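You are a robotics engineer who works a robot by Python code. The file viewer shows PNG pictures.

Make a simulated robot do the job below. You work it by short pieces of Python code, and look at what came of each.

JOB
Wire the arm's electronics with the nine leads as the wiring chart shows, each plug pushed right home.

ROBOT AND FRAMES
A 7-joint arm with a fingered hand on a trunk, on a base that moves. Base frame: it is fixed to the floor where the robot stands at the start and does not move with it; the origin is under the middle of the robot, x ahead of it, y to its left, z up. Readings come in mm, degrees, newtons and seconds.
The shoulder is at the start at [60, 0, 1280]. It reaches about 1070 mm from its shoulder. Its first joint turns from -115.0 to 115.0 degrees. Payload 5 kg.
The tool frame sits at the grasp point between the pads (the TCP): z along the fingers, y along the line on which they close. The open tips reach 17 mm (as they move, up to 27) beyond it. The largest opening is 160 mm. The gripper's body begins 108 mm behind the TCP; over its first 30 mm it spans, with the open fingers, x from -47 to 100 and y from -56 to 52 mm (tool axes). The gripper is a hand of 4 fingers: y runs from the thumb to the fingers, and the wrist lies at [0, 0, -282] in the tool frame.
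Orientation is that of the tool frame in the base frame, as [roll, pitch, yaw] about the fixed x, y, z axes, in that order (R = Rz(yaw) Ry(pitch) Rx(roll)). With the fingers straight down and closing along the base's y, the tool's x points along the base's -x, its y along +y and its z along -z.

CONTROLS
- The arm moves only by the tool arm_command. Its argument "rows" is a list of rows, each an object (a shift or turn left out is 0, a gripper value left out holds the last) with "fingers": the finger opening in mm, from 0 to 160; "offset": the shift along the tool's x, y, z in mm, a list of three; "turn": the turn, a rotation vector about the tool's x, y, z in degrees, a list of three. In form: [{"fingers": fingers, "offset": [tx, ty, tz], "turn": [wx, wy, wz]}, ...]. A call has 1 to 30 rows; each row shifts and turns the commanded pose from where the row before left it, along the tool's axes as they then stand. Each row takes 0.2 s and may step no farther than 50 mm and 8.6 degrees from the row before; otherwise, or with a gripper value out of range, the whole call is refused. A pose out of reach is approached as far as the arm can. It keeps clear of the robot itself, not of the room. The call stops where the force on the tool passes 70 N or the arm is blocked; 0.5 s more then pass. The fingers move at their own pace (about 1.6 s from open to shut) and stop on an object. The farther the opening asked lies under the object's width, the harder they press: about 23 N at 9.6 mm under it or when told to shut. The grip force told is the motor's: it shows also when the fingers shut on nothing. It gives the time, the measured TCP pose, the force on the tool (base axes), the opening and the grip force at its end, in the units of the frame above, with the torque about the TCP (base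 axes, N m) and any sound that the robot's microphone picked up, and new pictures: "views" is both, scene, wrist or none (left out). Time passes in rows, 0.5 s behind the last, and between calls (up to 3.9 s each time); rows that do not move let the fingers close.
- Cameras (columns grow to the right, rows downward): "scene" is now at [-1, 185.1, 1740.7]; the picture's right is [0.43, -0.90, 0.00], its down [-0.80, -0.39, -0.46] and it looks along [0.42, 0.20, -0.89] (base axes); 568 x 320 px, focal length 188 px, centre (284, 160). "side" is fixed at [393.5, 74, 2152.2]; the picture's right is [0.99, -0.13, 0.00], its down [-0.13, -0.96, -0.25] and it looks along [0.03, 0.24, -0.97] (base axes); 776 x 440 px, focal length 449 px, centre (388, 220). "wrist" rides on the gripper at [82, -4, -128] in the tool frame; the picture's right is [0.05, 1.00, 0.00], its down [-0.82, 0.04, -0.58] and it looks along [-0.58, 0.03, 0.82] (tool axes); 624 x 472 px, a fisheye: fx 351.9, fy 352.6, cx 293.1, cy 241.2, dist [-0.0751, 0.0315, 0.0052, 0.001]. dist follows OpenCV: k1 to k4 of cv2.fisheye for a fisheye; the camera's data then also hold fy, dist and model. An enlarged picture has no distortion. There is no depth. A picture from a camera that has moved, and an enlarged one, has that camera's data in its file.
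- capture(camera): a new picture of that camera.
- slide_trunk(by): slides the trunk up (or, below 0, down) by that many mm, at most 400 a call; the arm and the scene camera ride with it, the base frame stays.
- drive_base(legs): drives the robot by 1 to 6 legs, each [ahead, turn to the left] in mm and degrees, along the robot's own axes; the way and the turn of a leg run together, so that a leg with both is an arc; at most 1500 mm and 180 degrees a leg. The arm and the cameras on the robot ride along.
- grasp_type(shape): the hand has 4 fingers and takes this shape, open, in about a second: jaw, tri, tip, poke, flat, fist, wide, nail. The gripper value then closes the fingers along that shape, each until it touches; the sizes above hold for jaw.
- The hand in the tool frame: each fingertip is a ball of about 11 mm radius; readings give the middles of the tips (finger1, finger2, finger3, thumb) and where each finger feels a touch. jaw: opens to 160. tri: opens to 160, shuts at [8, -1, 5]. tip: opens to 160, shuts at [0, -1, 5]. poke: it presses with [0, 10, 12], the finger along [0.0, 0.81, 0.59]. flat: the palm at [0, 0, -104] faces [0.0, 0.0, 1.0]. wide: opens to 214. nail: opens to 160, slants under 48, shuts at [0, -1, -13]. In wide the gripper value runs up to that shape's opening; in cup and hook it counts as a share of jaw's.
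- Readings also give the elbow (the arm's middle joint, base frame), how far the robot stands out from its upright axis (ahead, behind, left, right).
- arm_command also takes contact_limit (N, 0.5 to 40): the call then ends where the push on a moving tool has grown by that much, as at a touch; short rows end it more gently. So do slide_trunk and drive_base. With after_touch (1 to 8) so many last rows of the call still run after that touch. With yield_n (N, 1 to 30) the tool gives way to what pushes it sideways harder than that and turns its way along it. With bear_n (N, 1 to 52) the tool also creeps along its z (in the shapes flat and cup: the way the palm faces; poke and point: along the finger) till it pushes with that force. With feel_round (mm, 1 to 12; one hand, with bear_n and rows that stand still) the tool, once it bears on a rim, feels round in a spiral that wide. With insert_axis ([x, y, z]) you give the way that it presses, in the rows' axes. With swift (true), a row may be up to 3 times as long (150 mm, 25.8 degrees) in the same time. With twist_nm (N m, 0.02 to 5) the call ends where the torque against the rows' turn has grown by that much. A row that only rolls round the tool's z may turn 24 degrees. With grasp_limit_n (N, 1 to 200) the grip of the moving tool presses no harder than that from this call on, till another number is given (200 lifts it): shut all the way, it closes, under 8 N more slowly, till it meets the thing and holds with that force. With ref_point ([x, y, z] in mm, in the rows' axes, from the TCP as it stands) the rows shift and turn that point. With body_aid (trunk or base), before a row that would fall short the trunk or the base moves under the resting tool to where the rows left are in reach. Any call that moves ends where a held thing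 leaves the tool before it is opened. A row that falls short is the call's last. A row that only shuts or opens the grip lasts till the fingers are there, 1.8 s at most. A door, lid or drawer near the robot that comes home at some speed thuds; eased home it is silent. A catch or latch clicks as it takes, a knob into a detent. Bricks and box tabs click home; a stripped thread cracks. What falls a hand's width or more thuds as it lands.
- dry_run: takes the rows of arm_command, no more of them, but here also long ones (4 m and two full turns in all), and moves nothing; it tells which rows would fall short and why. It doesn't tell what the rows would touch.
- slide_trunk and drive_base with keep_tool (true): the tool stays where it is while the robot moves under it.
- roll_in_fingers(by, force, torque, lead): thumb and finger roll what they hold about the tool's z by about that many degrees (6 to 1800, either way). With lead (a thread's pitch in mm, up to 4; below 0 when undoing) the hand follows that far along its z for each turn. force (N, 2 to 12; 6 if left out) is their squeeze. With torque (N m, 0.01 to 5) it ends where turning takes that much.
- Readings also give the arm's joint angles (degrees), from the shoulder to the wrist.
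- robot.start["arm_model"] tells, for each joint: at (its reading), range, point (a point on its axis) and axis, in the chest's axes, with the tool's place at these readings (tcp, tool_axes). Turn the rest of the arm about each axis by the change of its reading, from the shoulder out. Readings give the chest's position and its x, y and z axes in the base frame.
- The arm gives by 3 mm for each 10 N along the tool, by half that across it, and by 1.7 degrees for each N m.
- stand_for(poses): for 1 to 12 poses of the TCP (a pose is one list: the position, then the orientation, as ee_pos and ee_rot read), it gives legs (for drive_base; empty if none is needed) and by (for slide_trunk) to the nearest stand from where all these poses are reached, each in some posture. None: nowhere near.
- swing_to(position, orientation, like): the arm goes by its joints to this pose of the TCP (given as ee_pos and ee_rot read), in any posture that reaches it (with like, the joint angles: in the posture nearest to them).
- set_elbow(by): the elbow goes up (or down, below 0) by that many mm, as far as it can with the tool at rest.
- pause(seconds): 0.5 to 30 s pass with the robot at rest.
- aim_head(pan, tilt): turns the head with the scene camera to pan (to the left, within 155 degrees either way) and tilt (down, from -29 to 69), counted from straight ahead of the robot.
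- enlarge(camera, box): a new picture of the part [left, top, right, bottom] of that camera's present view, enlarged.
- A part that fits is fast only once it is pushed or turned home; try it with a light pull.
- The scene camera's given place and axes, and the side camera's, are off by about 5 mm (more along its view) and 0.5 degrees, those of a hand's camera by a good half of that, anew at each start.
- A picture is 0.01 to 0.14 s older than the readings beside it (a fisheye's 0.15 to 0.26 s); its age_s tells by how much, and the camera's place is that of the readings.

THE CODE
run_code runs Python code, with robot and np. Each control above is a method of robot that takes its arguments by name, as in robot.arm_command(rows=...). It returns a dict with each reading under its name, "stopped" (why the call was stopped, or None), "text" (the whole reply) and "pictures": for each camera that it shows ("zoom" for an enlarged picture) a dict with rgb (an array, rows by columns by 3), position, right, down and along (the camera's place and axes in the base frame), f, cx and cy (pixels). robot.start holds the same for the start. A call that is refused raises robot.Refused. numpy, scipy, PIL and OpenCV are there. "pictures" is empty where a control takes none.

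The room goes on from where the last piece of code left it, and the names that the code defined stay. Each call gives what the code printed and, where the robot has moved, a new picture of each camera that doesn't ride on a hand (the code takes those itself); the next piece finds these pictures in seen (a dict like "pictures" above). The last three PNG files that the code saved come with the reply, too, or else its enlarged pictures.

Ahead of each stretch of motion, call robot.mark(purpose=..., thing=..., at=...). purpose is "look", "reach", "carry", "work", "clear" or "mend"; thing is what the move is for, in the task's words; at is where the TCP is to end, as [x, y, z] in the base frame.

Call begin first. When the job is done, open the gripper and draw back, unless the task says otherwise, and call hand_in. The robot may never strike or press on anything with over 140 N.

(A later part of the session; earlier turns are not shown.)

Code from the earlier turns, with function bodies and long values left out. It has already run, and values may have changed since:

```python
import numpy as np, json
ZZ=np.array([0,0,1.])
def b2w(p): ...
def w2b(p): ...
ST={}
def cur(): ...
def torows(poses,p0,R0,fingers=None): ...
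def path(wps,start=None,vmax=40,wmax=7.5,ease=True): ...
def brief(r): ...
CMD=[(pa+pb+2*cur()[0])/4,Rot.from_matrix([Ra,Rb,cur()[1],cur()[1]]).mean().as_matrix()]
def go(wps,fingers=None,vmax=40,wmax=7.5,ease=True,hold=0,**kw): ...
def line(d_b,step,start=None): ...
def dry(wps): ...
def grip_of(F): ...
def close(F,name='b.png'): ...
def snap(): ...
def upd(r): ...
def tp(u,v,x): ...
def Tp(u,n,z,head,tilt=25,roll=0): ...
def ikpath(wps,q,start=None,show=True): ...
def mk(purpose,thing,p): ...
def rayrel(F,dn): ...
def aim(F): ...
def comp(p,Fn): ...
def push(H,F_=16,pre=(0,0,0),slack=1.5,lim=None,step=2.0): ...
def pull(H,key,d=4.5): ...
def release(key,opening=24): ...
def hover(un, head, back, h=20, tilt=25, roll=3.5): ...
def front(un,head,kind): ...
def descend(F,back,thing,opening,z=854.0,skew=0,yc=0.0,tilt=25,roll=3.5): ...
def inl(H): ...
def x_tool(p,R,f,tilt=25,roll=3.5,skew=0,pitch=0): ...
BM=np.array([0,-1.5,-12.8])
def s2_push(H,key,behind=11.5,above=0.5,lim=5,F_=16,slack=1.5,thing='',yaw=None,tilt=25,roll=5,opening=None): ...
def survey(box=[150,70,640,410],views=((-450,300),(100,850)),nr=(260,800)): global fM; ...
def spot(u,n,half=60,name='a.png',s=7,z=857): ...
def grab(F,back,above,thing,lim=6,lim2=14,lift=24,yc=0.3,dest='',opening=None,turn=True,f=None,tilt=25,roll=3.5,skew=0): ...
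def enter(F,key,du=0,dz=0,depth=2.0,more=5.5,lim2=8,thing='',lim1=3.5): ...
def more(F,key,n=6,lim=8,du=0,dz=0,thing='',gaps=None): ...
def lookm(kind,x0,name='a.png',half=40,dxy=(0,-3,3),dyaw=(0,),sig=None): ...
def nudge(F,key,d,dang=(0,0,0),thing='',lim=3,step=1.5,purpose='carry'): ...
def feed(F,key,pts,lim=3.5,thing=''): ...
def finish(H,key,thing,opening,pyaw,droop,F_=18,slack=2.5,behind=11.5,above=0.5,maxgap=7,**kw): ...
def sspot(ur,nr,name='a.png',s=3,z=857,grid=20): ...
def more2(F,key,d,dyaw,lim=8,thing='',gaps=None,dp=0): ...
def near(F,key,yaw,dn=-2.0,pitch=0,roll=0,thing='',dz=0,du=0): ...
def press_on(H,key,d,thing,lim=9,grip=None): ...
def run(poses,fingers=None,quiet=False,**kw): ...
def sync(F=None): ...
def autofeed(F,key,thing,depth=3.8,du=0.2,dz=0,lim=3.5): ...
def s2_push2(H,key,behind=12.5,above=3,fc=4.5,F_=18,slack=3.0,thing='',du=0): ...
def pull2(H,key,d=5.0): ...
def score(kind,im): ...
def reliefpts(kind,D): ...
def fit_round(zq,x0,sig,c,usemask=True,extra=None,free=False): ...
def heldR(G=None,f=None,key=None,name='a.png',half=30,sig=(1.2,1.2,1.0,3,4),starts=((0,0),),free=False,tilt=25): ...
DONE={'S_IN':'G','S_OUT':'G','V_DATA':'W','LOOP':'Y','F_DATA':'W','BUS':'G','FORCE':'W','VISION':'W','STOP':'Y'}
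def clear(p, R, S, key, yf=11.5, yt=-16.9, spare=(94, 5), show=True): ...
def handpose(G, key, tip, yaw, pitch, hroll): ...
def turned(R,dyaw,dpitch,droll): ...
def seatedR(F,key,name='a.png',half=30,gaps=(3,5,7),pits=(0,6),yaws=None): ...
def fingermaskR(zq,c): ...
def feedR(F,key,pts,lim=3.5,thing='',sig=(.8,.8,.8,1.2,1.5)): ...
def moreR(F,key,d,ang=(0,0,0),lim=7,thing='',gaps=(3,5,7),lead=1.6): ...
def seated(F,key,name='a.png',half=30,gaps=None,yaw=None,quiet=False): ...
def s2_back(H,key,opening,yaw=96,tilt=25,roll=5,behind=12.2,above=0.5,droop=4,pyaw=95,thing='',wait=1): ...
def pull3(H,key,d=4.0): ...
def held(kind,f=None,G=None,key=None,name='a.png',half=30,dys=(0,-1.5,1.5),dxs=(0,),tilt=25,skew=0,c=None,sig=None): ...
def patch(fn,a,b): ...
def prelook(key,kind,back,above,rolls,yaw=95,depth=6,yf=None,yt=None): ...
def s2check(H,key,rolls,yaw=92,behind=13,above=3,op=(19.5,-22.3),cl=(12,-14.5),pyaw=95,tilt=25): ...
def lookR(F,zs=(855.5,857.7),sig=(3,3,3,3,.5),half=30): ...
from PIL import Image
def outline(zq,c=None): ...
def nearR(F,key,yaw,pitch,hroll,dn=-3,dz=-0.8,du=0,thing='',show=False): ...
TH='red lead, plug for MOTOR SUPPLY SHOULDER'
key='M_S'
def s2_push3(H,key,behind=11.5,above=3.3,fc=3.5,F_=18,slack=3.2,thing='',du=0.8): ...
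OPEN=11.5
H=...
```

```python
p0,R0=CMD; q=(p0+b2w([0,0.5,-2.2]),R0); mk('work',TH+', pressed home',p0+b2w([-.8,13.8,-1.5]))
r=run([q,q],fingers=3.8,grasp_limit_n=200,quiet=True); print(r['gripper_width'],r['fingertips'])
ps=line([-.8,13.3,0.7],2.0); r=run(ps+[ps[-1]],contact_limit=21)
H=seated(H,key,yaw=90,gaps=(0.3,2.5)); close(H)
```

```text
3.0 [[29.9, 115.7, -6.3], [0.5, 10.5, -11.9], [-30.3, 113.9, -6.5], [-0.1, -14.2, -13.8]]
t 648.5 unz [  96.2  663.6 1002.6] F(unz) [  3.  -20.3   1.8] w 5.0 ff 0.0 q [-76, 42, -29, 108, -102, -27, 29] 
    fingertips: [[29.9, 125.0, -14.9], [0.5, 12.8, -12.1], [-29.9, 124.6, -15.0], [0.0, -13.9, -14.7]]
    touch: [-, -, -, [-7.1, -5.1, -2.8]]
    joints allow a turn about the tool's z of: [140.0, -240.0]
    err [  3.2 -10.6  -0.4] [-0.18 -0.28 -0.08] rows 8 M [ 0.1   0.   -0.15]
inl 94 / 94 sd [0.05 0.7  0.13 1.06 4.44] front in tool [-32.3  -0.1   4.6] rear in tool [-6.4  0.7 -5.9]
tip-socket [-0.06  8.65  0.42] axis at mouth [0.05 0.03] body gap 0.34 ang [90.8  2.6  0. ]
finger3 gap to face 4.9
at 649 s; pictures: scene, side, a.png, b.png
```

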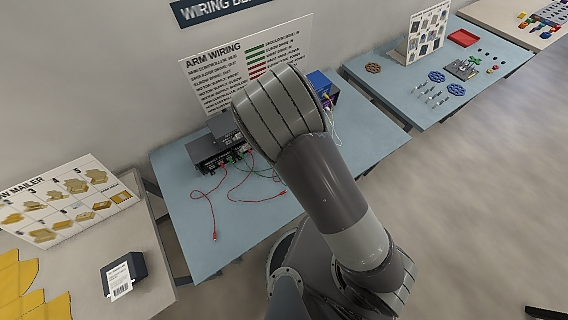

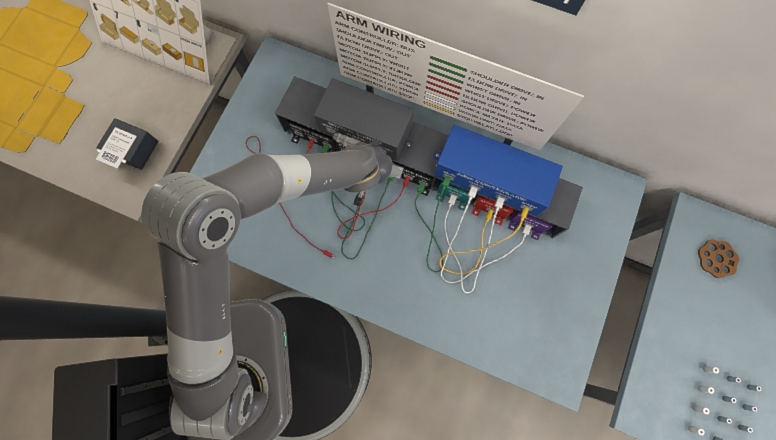

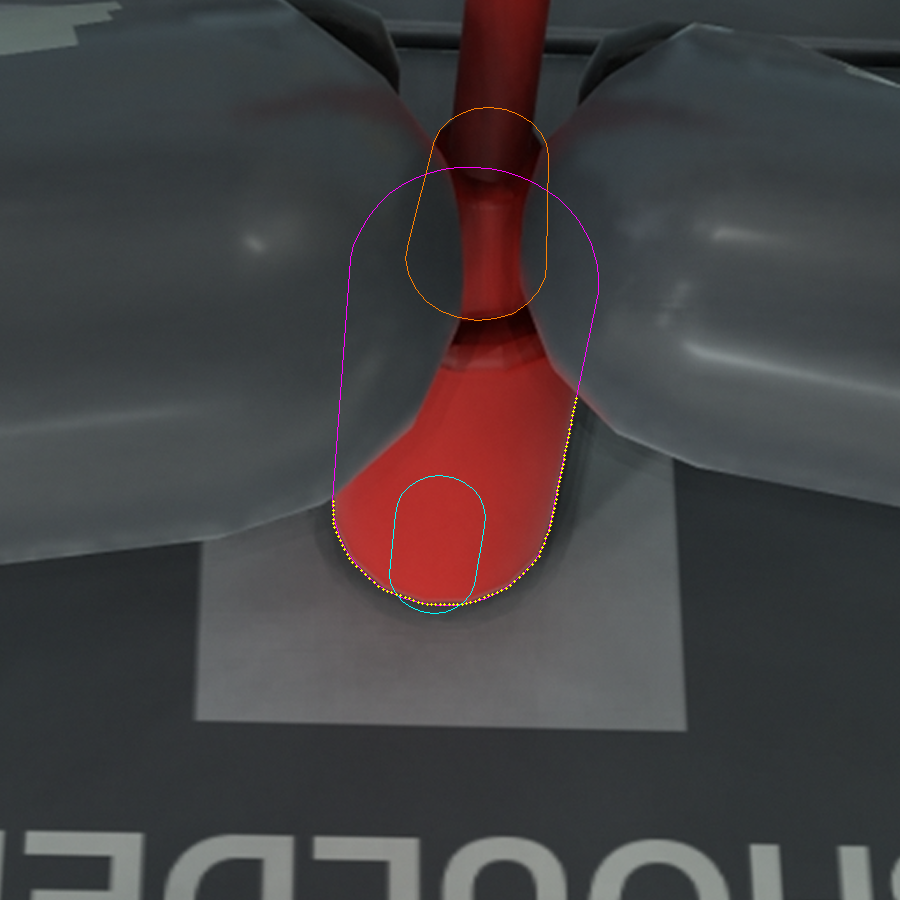

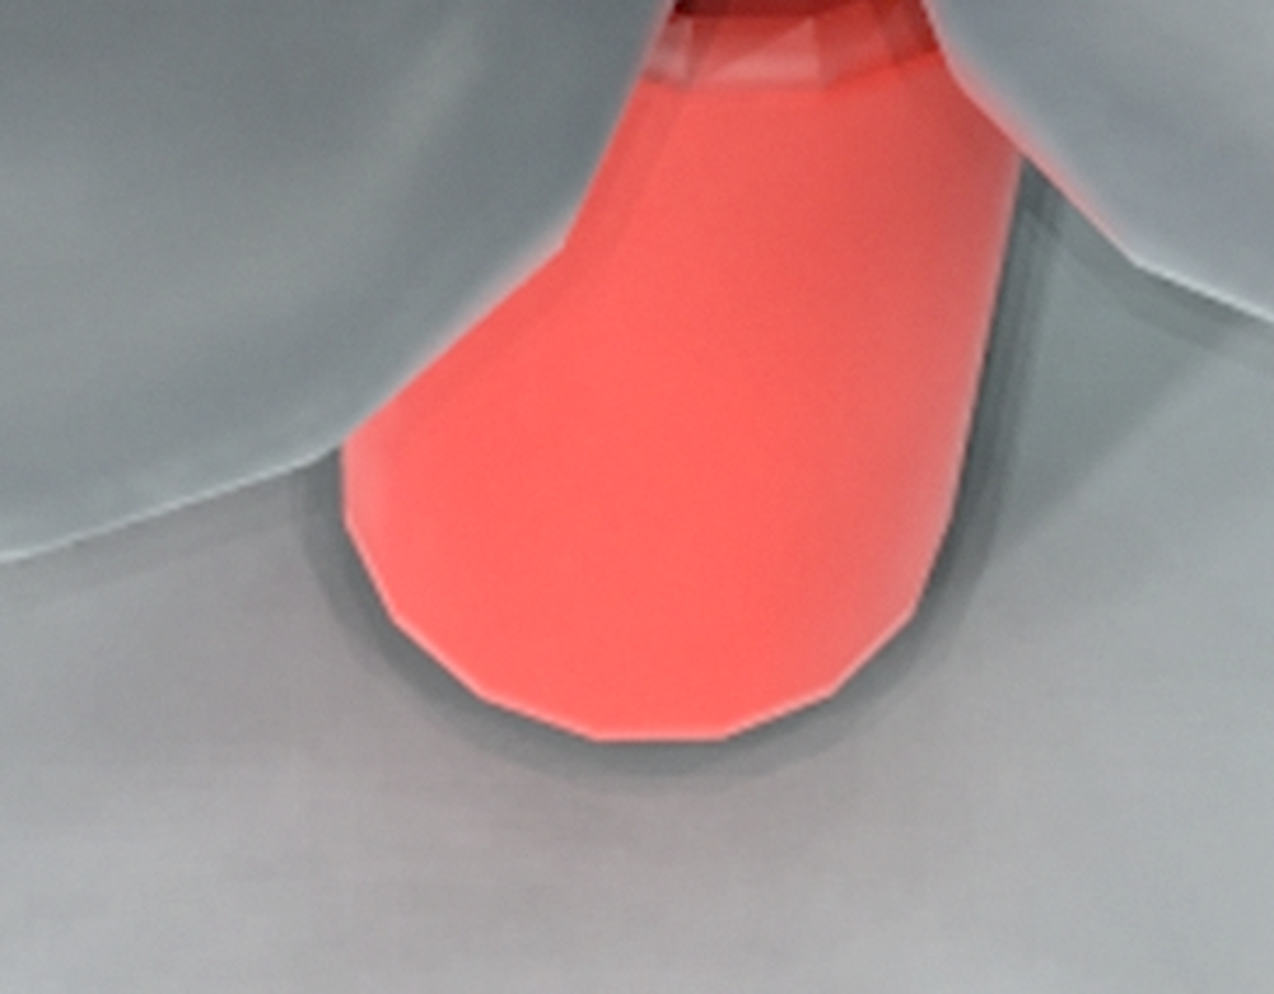

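```python
p0,R0=CMD; mk('work','light pull on the plug in MOTOR SUPPLY SHOULDER',cur()[0]+b2w([0,-4,0]))
q=(p0+b2w([1.6,-10.5,-2.0]),R0); ps=path([q],(p0,R0),5.5,3,False)+line([0.3,-4,-.4],2,start=q); ps+=[ps[-1]]*2
r=run(ps,fingers=0,grasp_limit_n=5)
release('MOTOR SUPPLY SHOULDER',16)
H=seated(H,key,gaps=(0.3,2.5),yaw=90); DONE['M_S']='R'
brief(ST)
survey(views=((-420,400),),nr=(240,780))
zc=spot(50,400,55,'c.png',8)
```

```text
t 650.0 unz [  95.3  659.7 1000.4] F(unz) [-0.8  1.1  0.9] w 0.0 ff 2.4 q [-75, 41, -28, 110, -101, -26, 26] 
    mean force: [-0.97, 1.02, 0.39]
    fingertips: [[30.0, 110.8, -4.3], [0.6, 8.7, -11.6], [-30.3, 116.1, -7.8], [-0.2, -12.4, -13.7]]
    touch: [-, [-5.1, 0.6, -6.3], -, [-6.2, -3.6, -3.4]]
    joints allow a turn about the tool's z of: [140.0, -240.0]
    err [ 0.4  0.  -0.2] [-0.08 -0.1   0.11] rows 7 M [-0.   -0.01  0.01]
inl 166 / 172 sd [0.04 0.29 0.12 0.1  0.36] front in tool [-41.5  -4.5  29.2] rear in tool [-15.1  -4.1  19.7]
tip-socket [-0.07  8.25  0.82] axis at mouth [0.17 0.07] body gap 0.71 ang [91.7  5.2  0. ]
finger3 gap to face 24.4
t 651.7 unz [  94.1  647.7 1021.7] F(unz) [ 0.5 -0.1 -0.2] w 15.6 ff 0.1 q [-77, 38, -30, 112, -103, -26, 28] 
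    fingertips: [[30.4, 124.4, -14.7], [-0.8, 17.8, -12.2], [-29.9, 123.7, -14.7], [0.0, -20.7, -13.7]]
    joints allow a turn about the tool's z of: [140.0, -240.0]
at 652 s; pictures: scene, side, a.png, b.png, c.png
```

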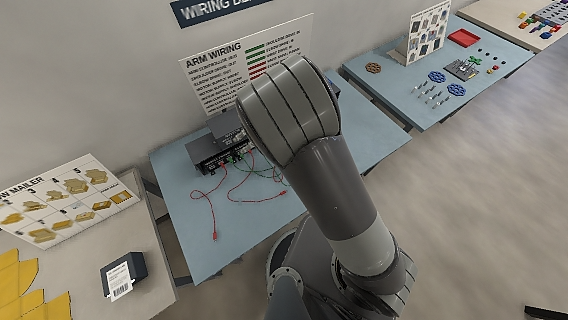

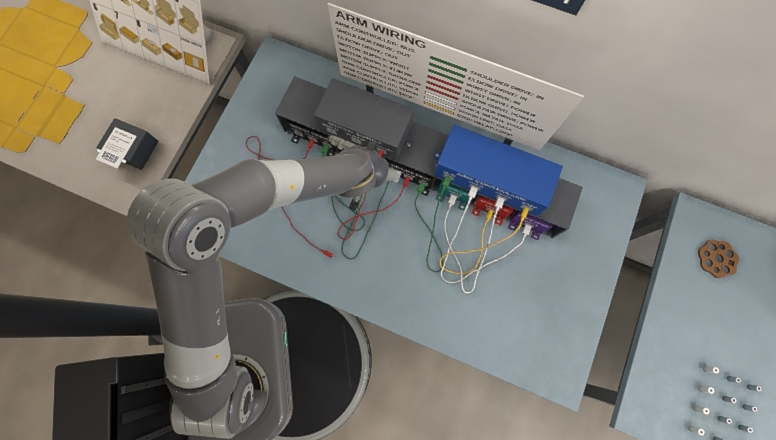

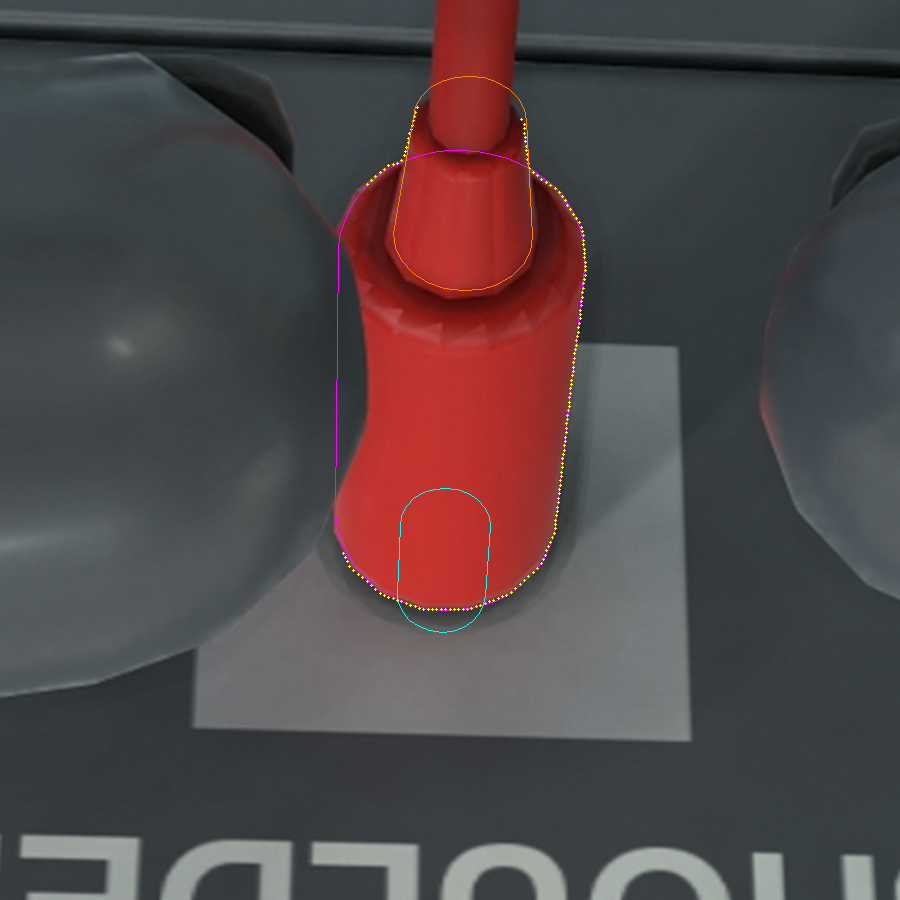

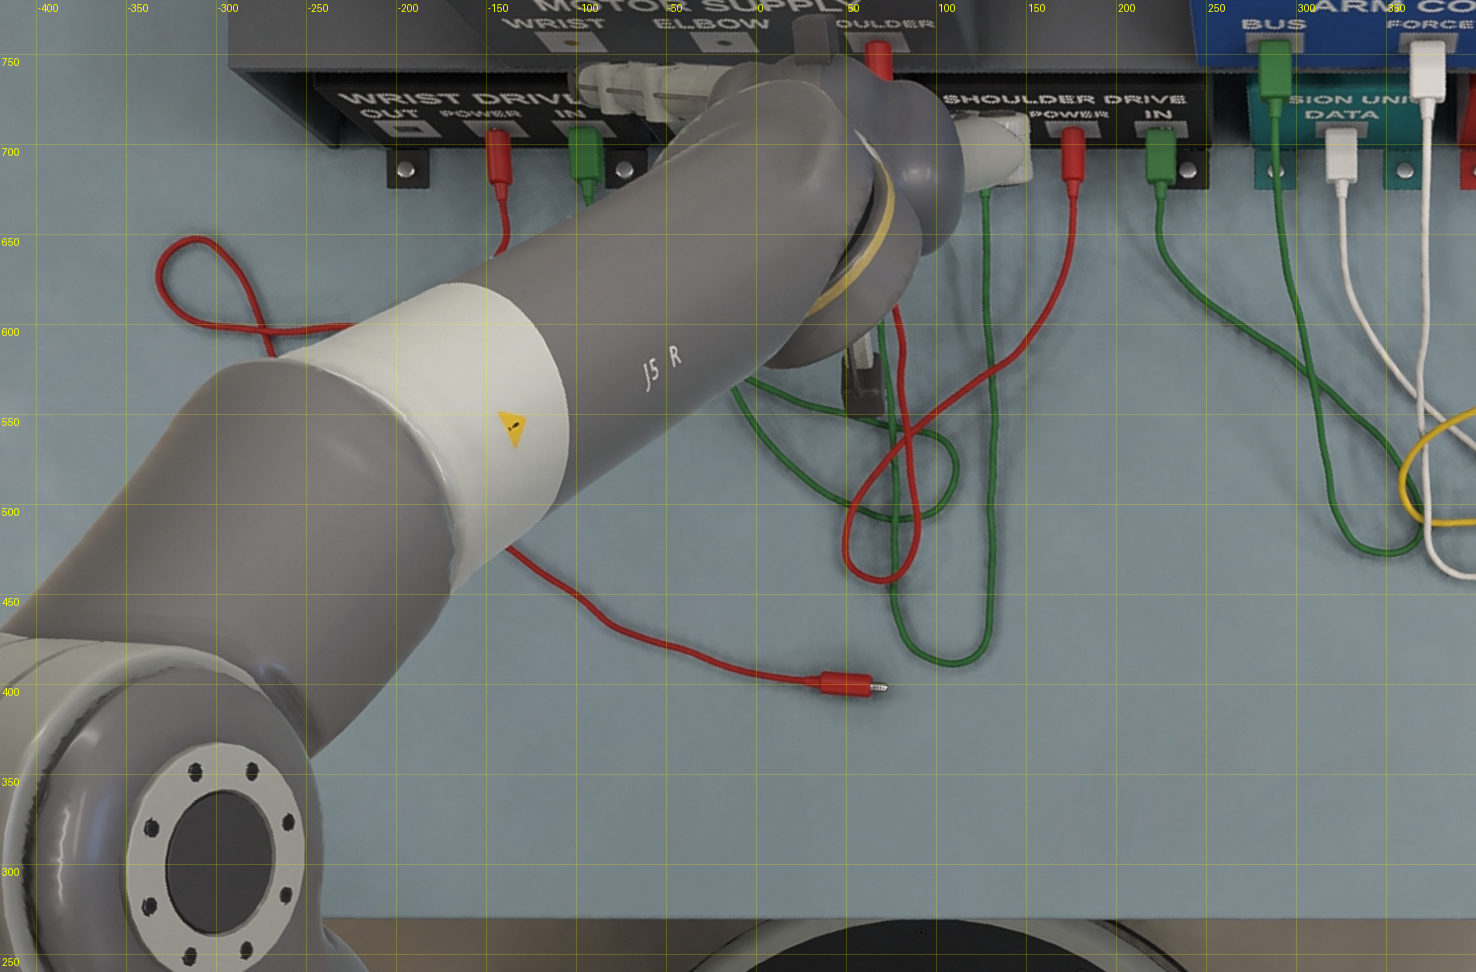

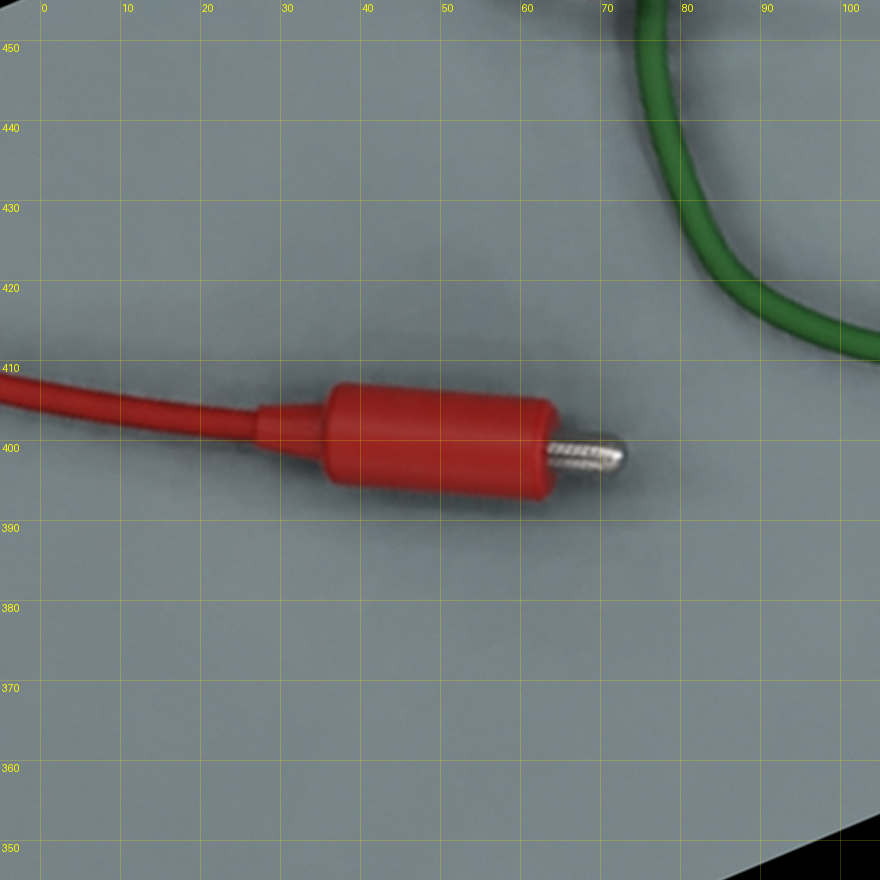

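```python
sync(H)
TH='red lead, plug for MOTOR SUPPLY ELBOW'; key='M_E'
un,hd=(49.8,399.8),-4.3
hv=hover(un,hd,27.5,roll=4.5)
w=[Tp(80,592,1045,85),Tp(38,482,1012,45),Tp(24,412,932,3,roll=3),hv]
w2=[Tp(30,410,915,5),Tp(10,470,975,48),Tp(14,560,1015,84),Tp(22,610,1021,94),Tp(24,650,1013,95)]
r=dry(w+w2)
if 'every row' in r['text']:
    mk('reach',TH,hv[0]); r=go(w,fingers=19,vmax=40,hold=2)
    F=lookm('R',front(un,hd,'R'))
    c=snap(); Image.fromarray(c['rgb']).rotate(180).resize((1248,944),Image.BICUBIC).save('b.png')
```

```text
would fall short: row 2, 3, 4, 5, 6, 7 (row 2: the arm would meet the robot's body; short by 37.0 mm and 12.0 degrees; another posture of the arm reaches the last pose; with body_aid the robot looks for a place from which the rows are in reach)
at 652 s; pictures: scene, side
```

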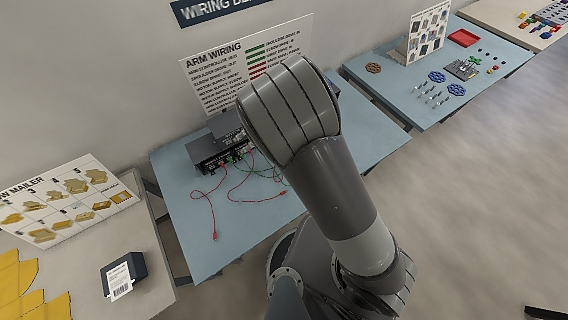

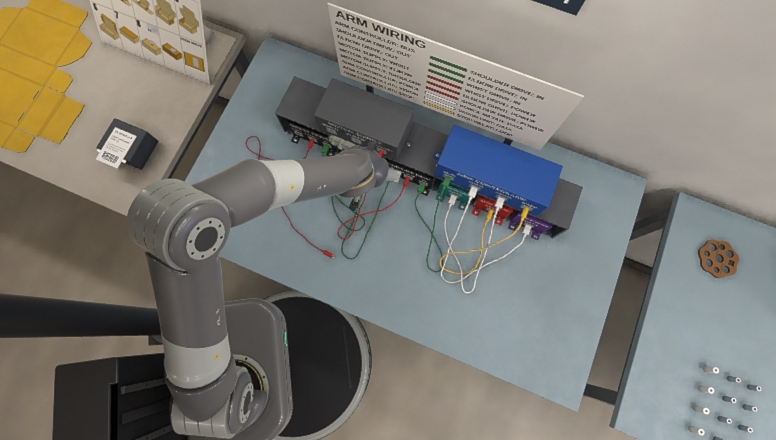

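```python
print(ST['joint angles'],ST['chest position'],ST['trunk travel left (down, up)'],ST['elbow'])
sh=np.array([60,0,1280.])
def wd(w): return [int(np.linalg.norm(p-R[:,2]*282-sh)) for p,R in w]
opts={'a':[Tp(78,598,1042,84,tilt=18),Tp(36,500,1000,45,tilt=8),Tp(28,425,925,5,tilt=14,roll=3),hv],
'b':[Tp(70,600,1040,80,tilt=15),Tp(25,520,985,40,tilt=12),Tp(25,430,915,3,tilt=20,roll=3),hv]}
for k,w in opts.items(): print(k,wd(w)); dry(w)
```

```text
[-77.2, 37.5, -29.6, 112.2, -102.9, -26.0, 28.0] [0.1, 0.2, 1280.4] [-889.0, 101.0] [135.6, 252.0, 1563.9]
a [481, 443, 393, 413]
would fall short: row 3, 4 (row 3: the arm would meet the robot's body; short by 14.0 mm and 5.0 degrees; another posture of the arm reaches the last pose; with body_aid the robot looks for a place from which the rows are in reach)

b [498, 457, 411, 413]
would fall short: row 3, 4 (row 3: the arm would meet the robot's body; short by 100.0 mm and 34.0 degrees; another posture of the arm reaches the last pose; with body_aid the robot looks for a place from which the rows are in reach)
at 652 s; pictures: scene, side
```

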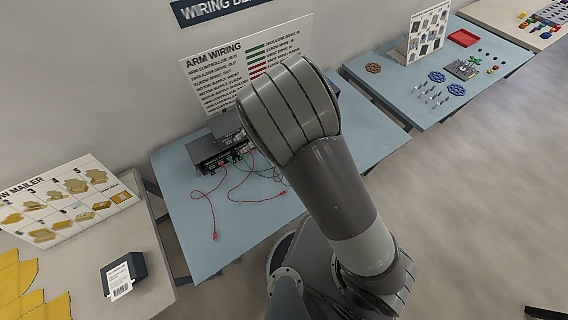

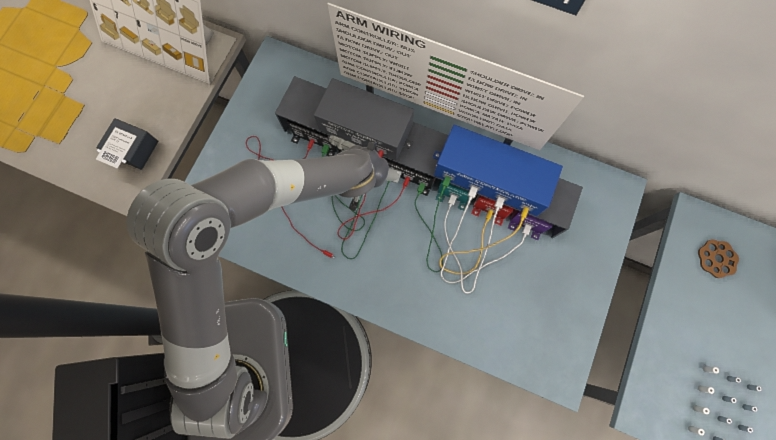

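```python
def drys(w):
    r=robot.dry_run(rows=torows(w,CMD[0],CMD[1])); return r['text'].split('\n')[0][:170]
q=np.array(ST['joint angles'])
for k,w in opts.items(): ikpath(w,q)
o2={'c':[Tp(60,600,1035,80,tilt=15),Tp(0,560,960,40,tilt=15),Tp(10,480,900,0,tilt=20,roll=3),hv],
'd':[Tp(90,590,1045,90,tilt=10),Tp(90,480,1020,90,tilt=0),Tp(50,410,920,45,tilt=5),Tp(34,402,890,0,tilt=15),hv],
'e':[Tp(70,600,1045,60,tilt=15),Tp(20,540,1000,-10,tilt=25),Tp(24,440,920,-20,tilt=25),hv],
'f':[Tp(70,600,1045,85,tilt=20),Tp(10,520,960,80,tilt=15),Tp(20,430,900,40,tilt=10),hv],
'g':[Tp(70,600,1045,70,tilt=15,roll=-5),Tp(25,520,985,30,tilt=12,roll=-15),Tp(25,430,915,0,tilt=20,roll=-8),hv],
'h':[Tp(70,600,1045,70,tilt=15,roll=8),Tp(25,520,985,30,tilt=12,roll=20),Tp(25,430,915,0,tilt=20,roll=15),hv]}
for k,w in o2.items(): print(k,wd(w),drys(w)); ikpath(w,q)
```

```text
end [-102.0, 50.0, -22.0, 128.0, -202.0, -18.0, 242.0] e 0.000 | q5 -202.0 -124.0 q6 -28.0 -15.0 q7 53.0 242.0 maxstep 20.0
end [-100.0, 49.0, -20.0, 128.0, -208.0, -19.0, 248.0] e 0.000 | q5 -208.0 -124.0 q6 -29.0 -19.0 q7 54.0 248.0 maxstep 22.0
c [498, 496, 471, 413] would fall short: row 3, 4 (row 3: the arm would meet the robot's body; short by 73.0 mm and 29.0 degrees; another posture of the arm reaches the last pose; with body_aid
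end [-95.0, 48.0, -15.0, 128.0, -218.0, -21.0, 258.0] e 0.000 | q5 -218.0 -124.0 q6 -28.0 -21.0 q7 54.0 258.0 maxstep 23.0
d [513, 451, 370, 399, 413] would fall short: row 4, 5 (row 4: the arm would meet the robot's body; short by 10.0 mm and 15.0 degrees; another posture of the arm reaches the last pose; with body_aid
end [-106.0, 51.0, -26.0, 128.0, -189.0, -17.0, 230.0] e 0.000 | q5 -189.0 -127.0 q6 -39.0 -8.0 q7 54.0 230.0 maxstep 26.0
e [507, 551, 482, 413] would fall short: row 2, 3, 4 (row 2: the arm would meet the robot's body; short by 43.0 mm and 33.0 degrees; another posture of the arm reaches the last pose; with body_
end [-88.0, 47.0, -8.0, 128.0, -228.0, -26.0, 269.0] e 0.000 | q5 -228.0 -120.0 q6 -59.0 -22.0 q7 48.0 269.0 maxstep 20.0
f [474, 423, 387, 413] would fall short: row 4 (row 4: the arm would meet the robot's body; short by 27.0 mm and 31.0 degrees; another posture of the arm reaches the last pose; with body_aid th
end [-105.0, 51.0, -25.0, 128.0, -192.0, -17.0, 233.0] e 0.000 | q5 -192.0 -123.0 q6 -23.0 -5.0 q7 51.0 233.0 maxstep 23.0
g [510, 534, 464, 413] would fall short: row 3, 4 (row 3: the arm would meet the robot's body; short by 62.0 mm and 16.0 degrees; another posture of the arm reaches the last pose; with body_aid
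end [-95.0, 48.0, -16.0, 128.0, -217.0, -21.0, 257.0] e 0.000 | q5 -217.0 -124.0 q6 -53.0 -21.0 q7 53.0 257.0 maxstep 24.0
h [489, 381, 369, 413] every row is in reach
end [-79.0, 47.0, 1.0, 128.0, -74.0, 33.0, 82.0] e 0.000 | q5 -141.0 -74.0 q6 -27.0 33.0 q7 48.0 108.0 maxstep 17.0
at 652 s; pictures: scene, side
```

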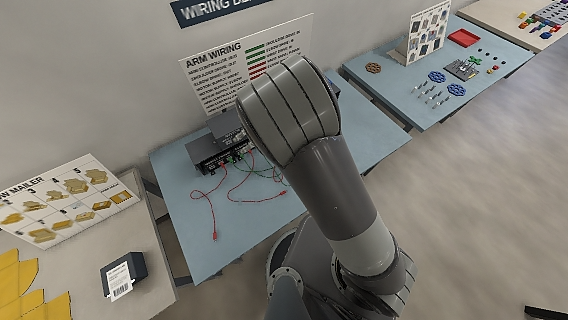

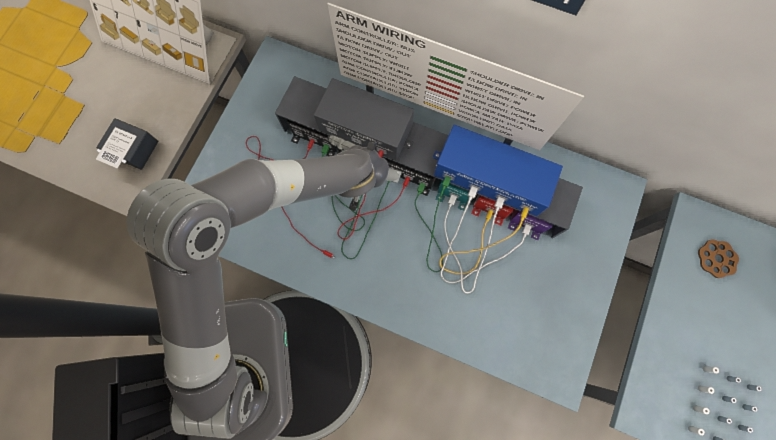

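```python
w2=[Tp(32,404,905,0,roll=4.5),Tp(10,470,975,48,tilt=18,roll=4),Tp(14,560,1015,84,tilt=22,roll=2),Tp(22,610,1021,94,roll=2),Tp(24,650,1013,95,roll=2)]
res_={}
for ro in (8,11,14,17,20):
  for tl in (12,18):
    w=[Tp(72,600,1043,76,tilt=tl+4,roll=ro*.45),Tp(28,515,990,36,tilt=tl,roll=ro),Tp(26,425,915,2,tilt=21,roll=ro*.7),hv]
    ps=path(w,tuple(CMD),40,7.5,True)
    a=drys(ps); b=drys(ps+w2) if 'every' in a else ''
    res_[ro,tl]=w; print(ro,tl,len(ps),wd(w),a[:70],'|',b[:90])
```

```text
8 12 16 [491, 421, 399, 413] would fall short: row 11, 14, 15, 16 (row 11: the arm would meet the r | 
8 18 15 [463, 409, 399, 413] would fall short: row 9, 11, 12, 13, 14 (row 9: the arm would meet the | 
11 12 16 [489, 409, 391, 413] would fall short: row 12, 14, 15, 16 (row 12: the arm would meet the r | 
11 18 15 [462, 397, 391, 413] would fall short: row 9, 11, 12, 13, 14, 15 (row 9: the arm would meet | 
14 12 16 [488, 397, 382, 413] would fall short: row 12, 13, 14 (row 12: the arm would meet the robot | 
14 18 15 [460, 385, 382, 413] every row is in reach | every row is in reach
17 12 16 [487, 386, 374, 413] every row is in reach | every row is in reach
17 18 16 [459, 374, 374, 413] every row is in reach | every row is in reach
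20 12 16 [486, 375, 366, 413] every row is in reach | every row is in reach
20 18 16 [458, 363, 366, 413] every row is in reach | every row is in reach
at 652 s; pictures: scene, side
```

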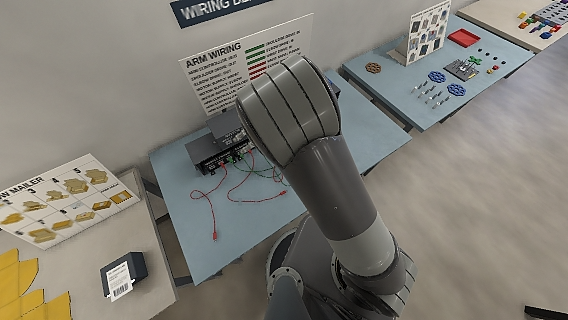

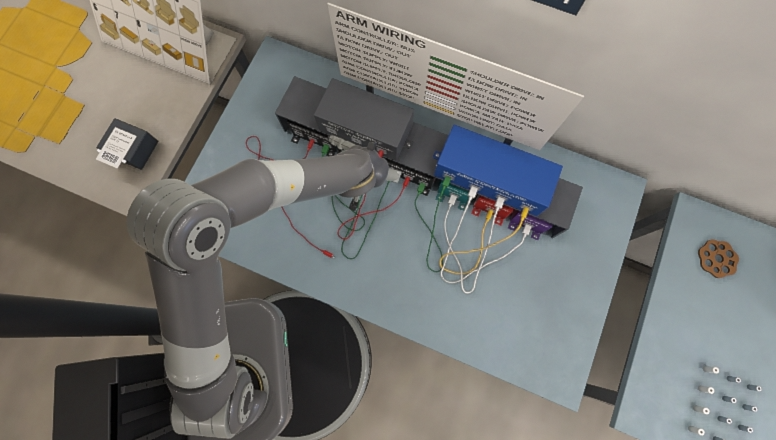

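```python
w=res_[17,18]
mk('reach',TH,hv[0]); r=go(w,fingers=19,vmax=40,hold=2)
F=lookm('R',front(un,hd,'R'))
c=snap(); Image.fromarray(c['rgb']).rotate(180).resize((1248,944),Image.BICUBIC).save('b.png')
```

```text
t 656.3 unz [ 32.3 400.  871.6] F(unz) [0.3 0.2 0.3] w 18.3 ff 0.2 q [-70, 48, 11, 128, -84, 40, 86] 
    mean force: [-0.03, -0.11, 0.08]
    fingertips: [[30.4, 124.4, -14.7], [0.1, 20.4, -12.3], [-29.9, 123.7, -14.7], [-0.5, -21.3, -13.8]]
    joints allow a turn about the tool's z of: [90.0, -250.0]
    err [-2.  -0.9 -2.4] [ 0.11 -0.1  -0.03] rows 18 M [ 0.02 -0.02  0.03]
inl 134 x [ 64.7 399.3 856.9  -4.6   0.7  -0. ] tcp [ 32.  400.5 872.6] back 32.5 y at grip 0.1
at 656 s; pictures: scene, side, a.png, b.png
```

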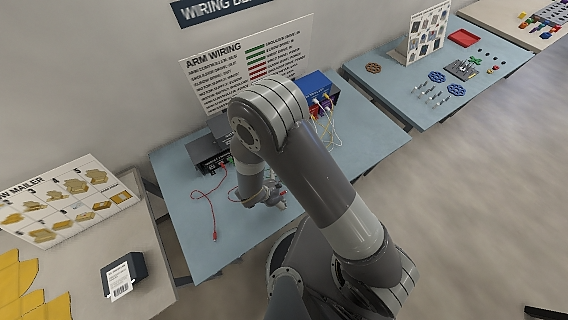

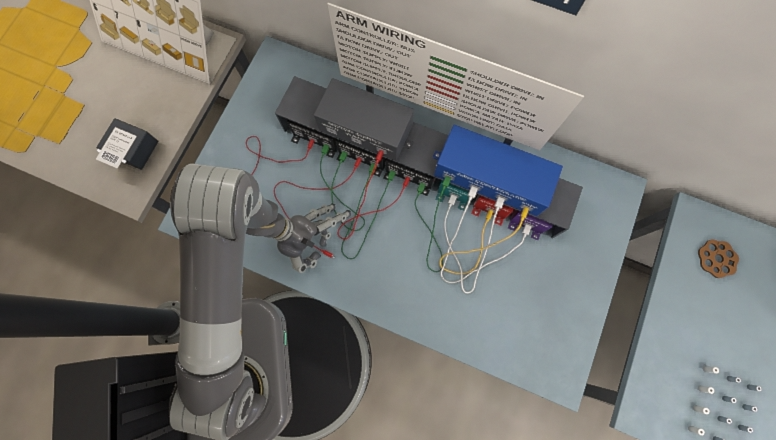

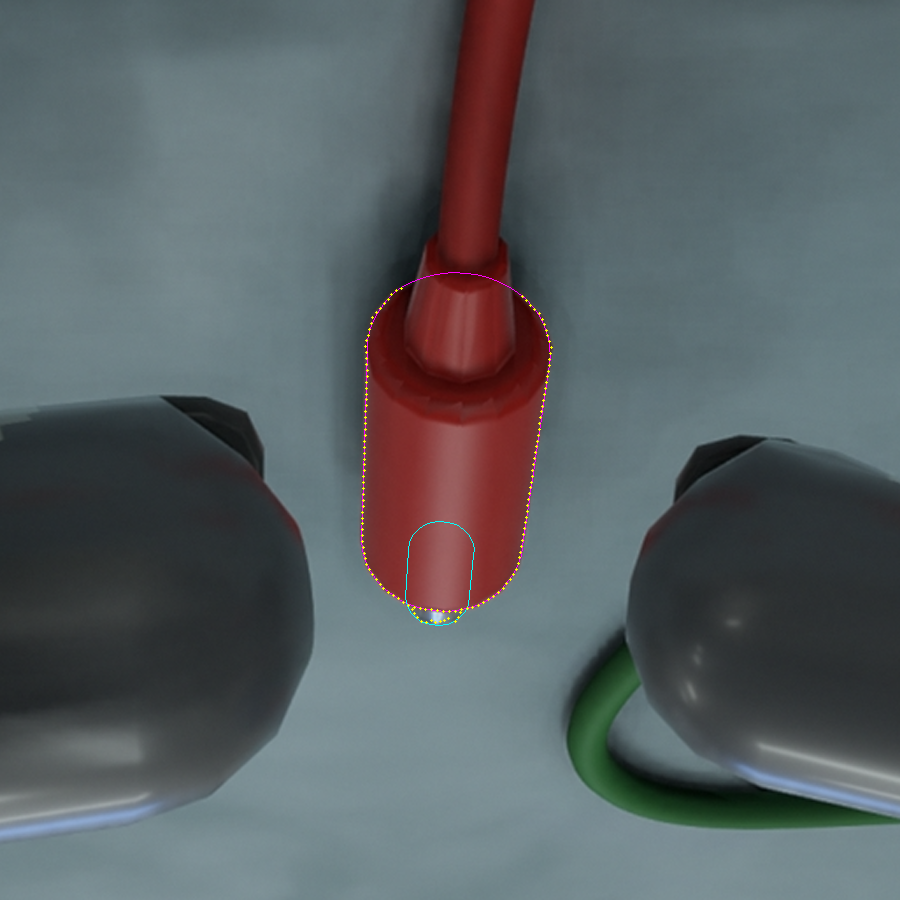

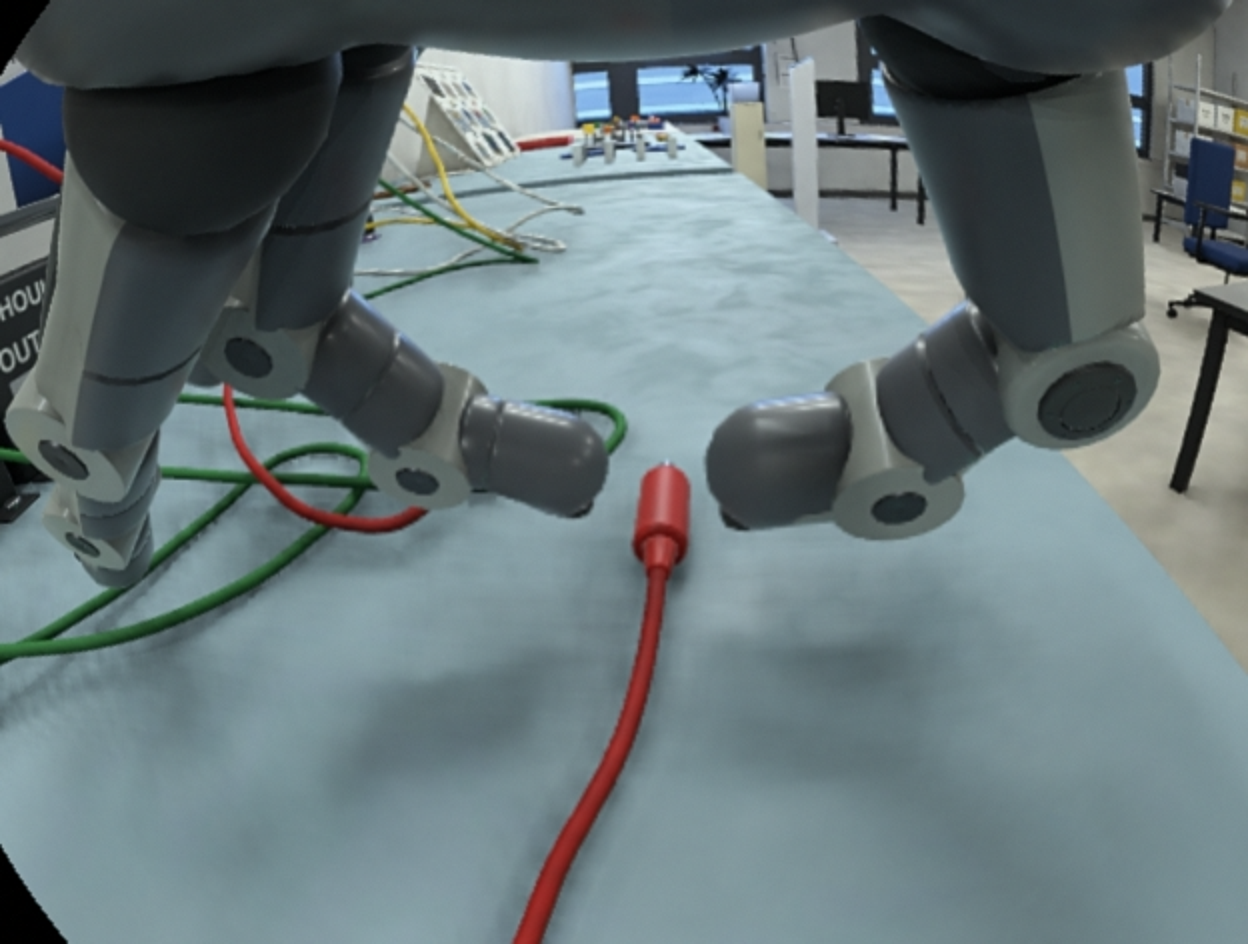

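```python
sync(F)
F=descend(F,28.3,TH,18,z=856,roll=5,yc=-0.5)
F2=lookR(F,zs=(857,))
```

```text
t 657.7 unz [ 36.8 400.2 857. ] F(unz) [ 0.1 -0.9 -0.3] w 18.3 ff 0.0 q [-70, 50, 10, 127, -86, 39, 88] 
    fingertips: [[30.4, 124.4, -14.7], [0.1, 20.4, -12.3], [-29.9, 123.7, -14.7], [-0.5, -21.3, -13.8]]
    joints allow a turn about the tool's z of: [130.0, -260.0]
    err [ 0.1 -1.7  1. ] [-0.2  -0.08 -0.17] rows 5 M [0.   0.01 0.  ]
R fit [ 65.08 398.27 856.3   -4.61   0.88  -0.  ] sd [0.44 0.05 0.2  0.16 0.4  0.01] n 135 med 0.57
tcp cam [ 37.6 400.2 856. ] front in tool [-25.1   0.2  11.4] axis in tool [-0.912 -0.001  0.409]
back 27.5 y at grip 0.2 axis above tcp 0.3
857 237 247 [ 64.49 398.24 856.64  -4.63   0.73   0.  ] [0.34 0.03 0.16 0.1  0.27]
tcp [ 37.6 400.2 856. ] back 26.9 y at grip 0.2 axis above tcp 0.7
at 658 s; pictures: scene, side, a.png
```

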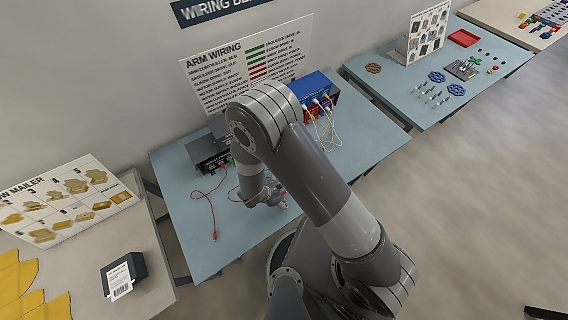

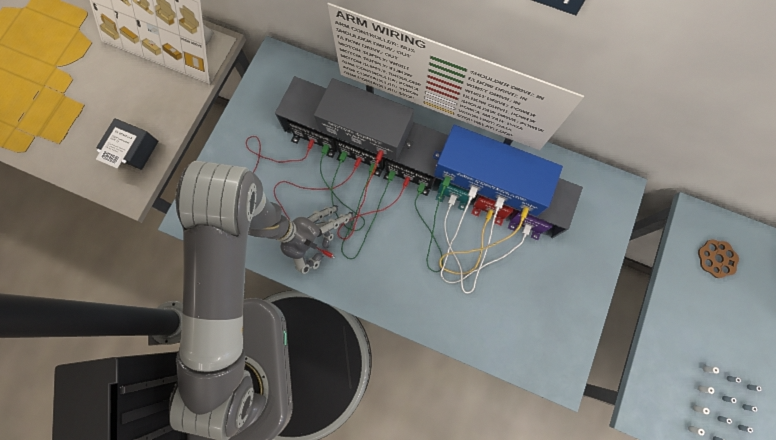

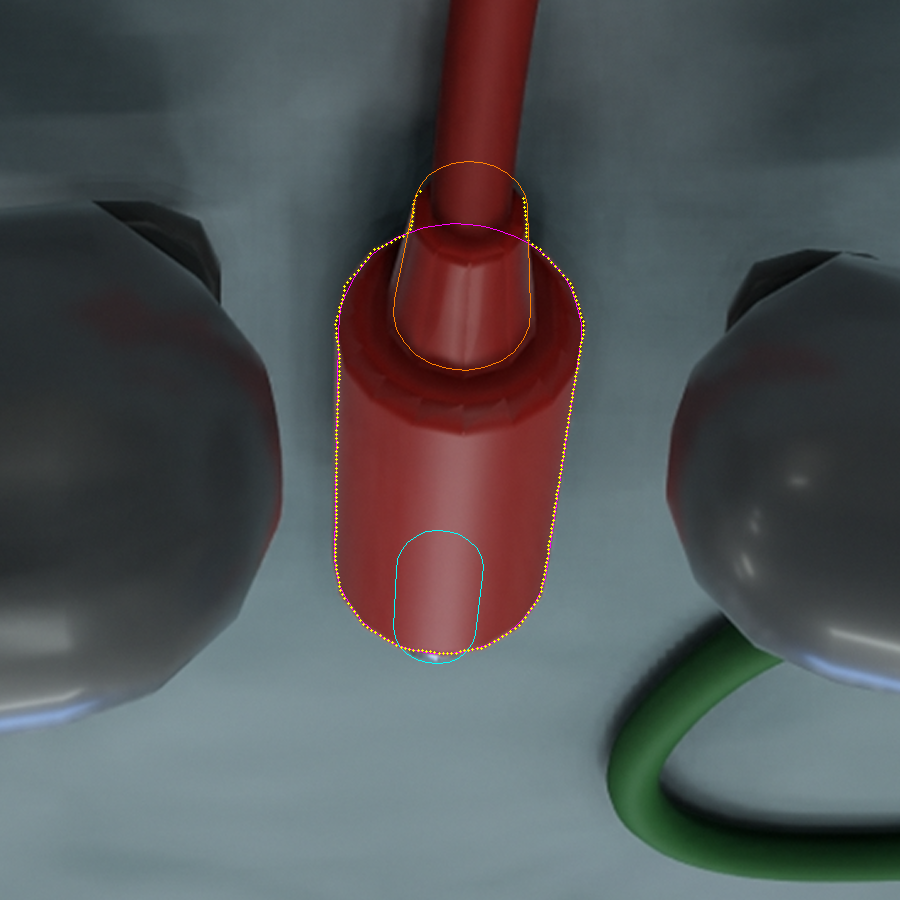

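```python
F=grab(F2,27.4,4.5,TH,lim=8,lim2=15,yc=-0.7,roll=4.5,skew=0.3)
G=grip_of(F); F=heldR(G=G,starts=((0,0),(0,2),(0,4)),sig=(.8,.8,.8,2,3),half=26)
```

```text
shift [-0.4  0.9 -3.8]
down [ 38.7 402.8 852.8] [-0.4 -1.1  0.4] None None
shut 3.1 8.3 [[30.1, 120.6, -11.6], [-0.6, 11.8, -10.9], [-29.8, 102.6, 1.8], [0.3, -15.8, -12.8]] [None, [-3.7, 4.8, -1.1], None, [-4.4, -8.6, -1.1]]
t 662.0 unz [ 36.2 404.8 877.8] F(unz) [ 0.8  0.6 -0.8] w 2.8 ff 15.5 q [-68, 47, 11, 128, -83, 40, 83] 
    fingertips: [[29.7, 95.5, 4.5], [-0.6, 11.8, -10.9], [-30.1, 94.3, 4.5], [0.3, -15.8, -12.8]]
    touch: [-, [-3.4, 5.2, -1.4], -, [-5.1, -7.7, -0.8]]
    joints allow a turn about the tool's z of: [90.0, -250.0]
    err [-0.1  2.   1.6] [-0.04  0.12  0.12] rows 3 M [ 0.    0.   -0.02]
inl 98 / 102 x [ 64.1 400.2 881.8  -4.6  -0.1   0. ] sd [0.88 0.04 0.37 0.13 0.59] front in tool [-26.9  -1.    8.1] axis in tool [-0.907 -0.009  0.421] back 27.8 above 3.9 
inl 115 / 120 x [ 64.2 400.2 881.7  -4.6  -0.    0. ] sd [0.65 0.04 0.28 0.12 0.46] front in tool [-27.   -1.    8.2] axis in tool [-0.908 -0.009  0.419] back 28.0 above 3.8
at 662 s; pictures: scene, side, a.png
```

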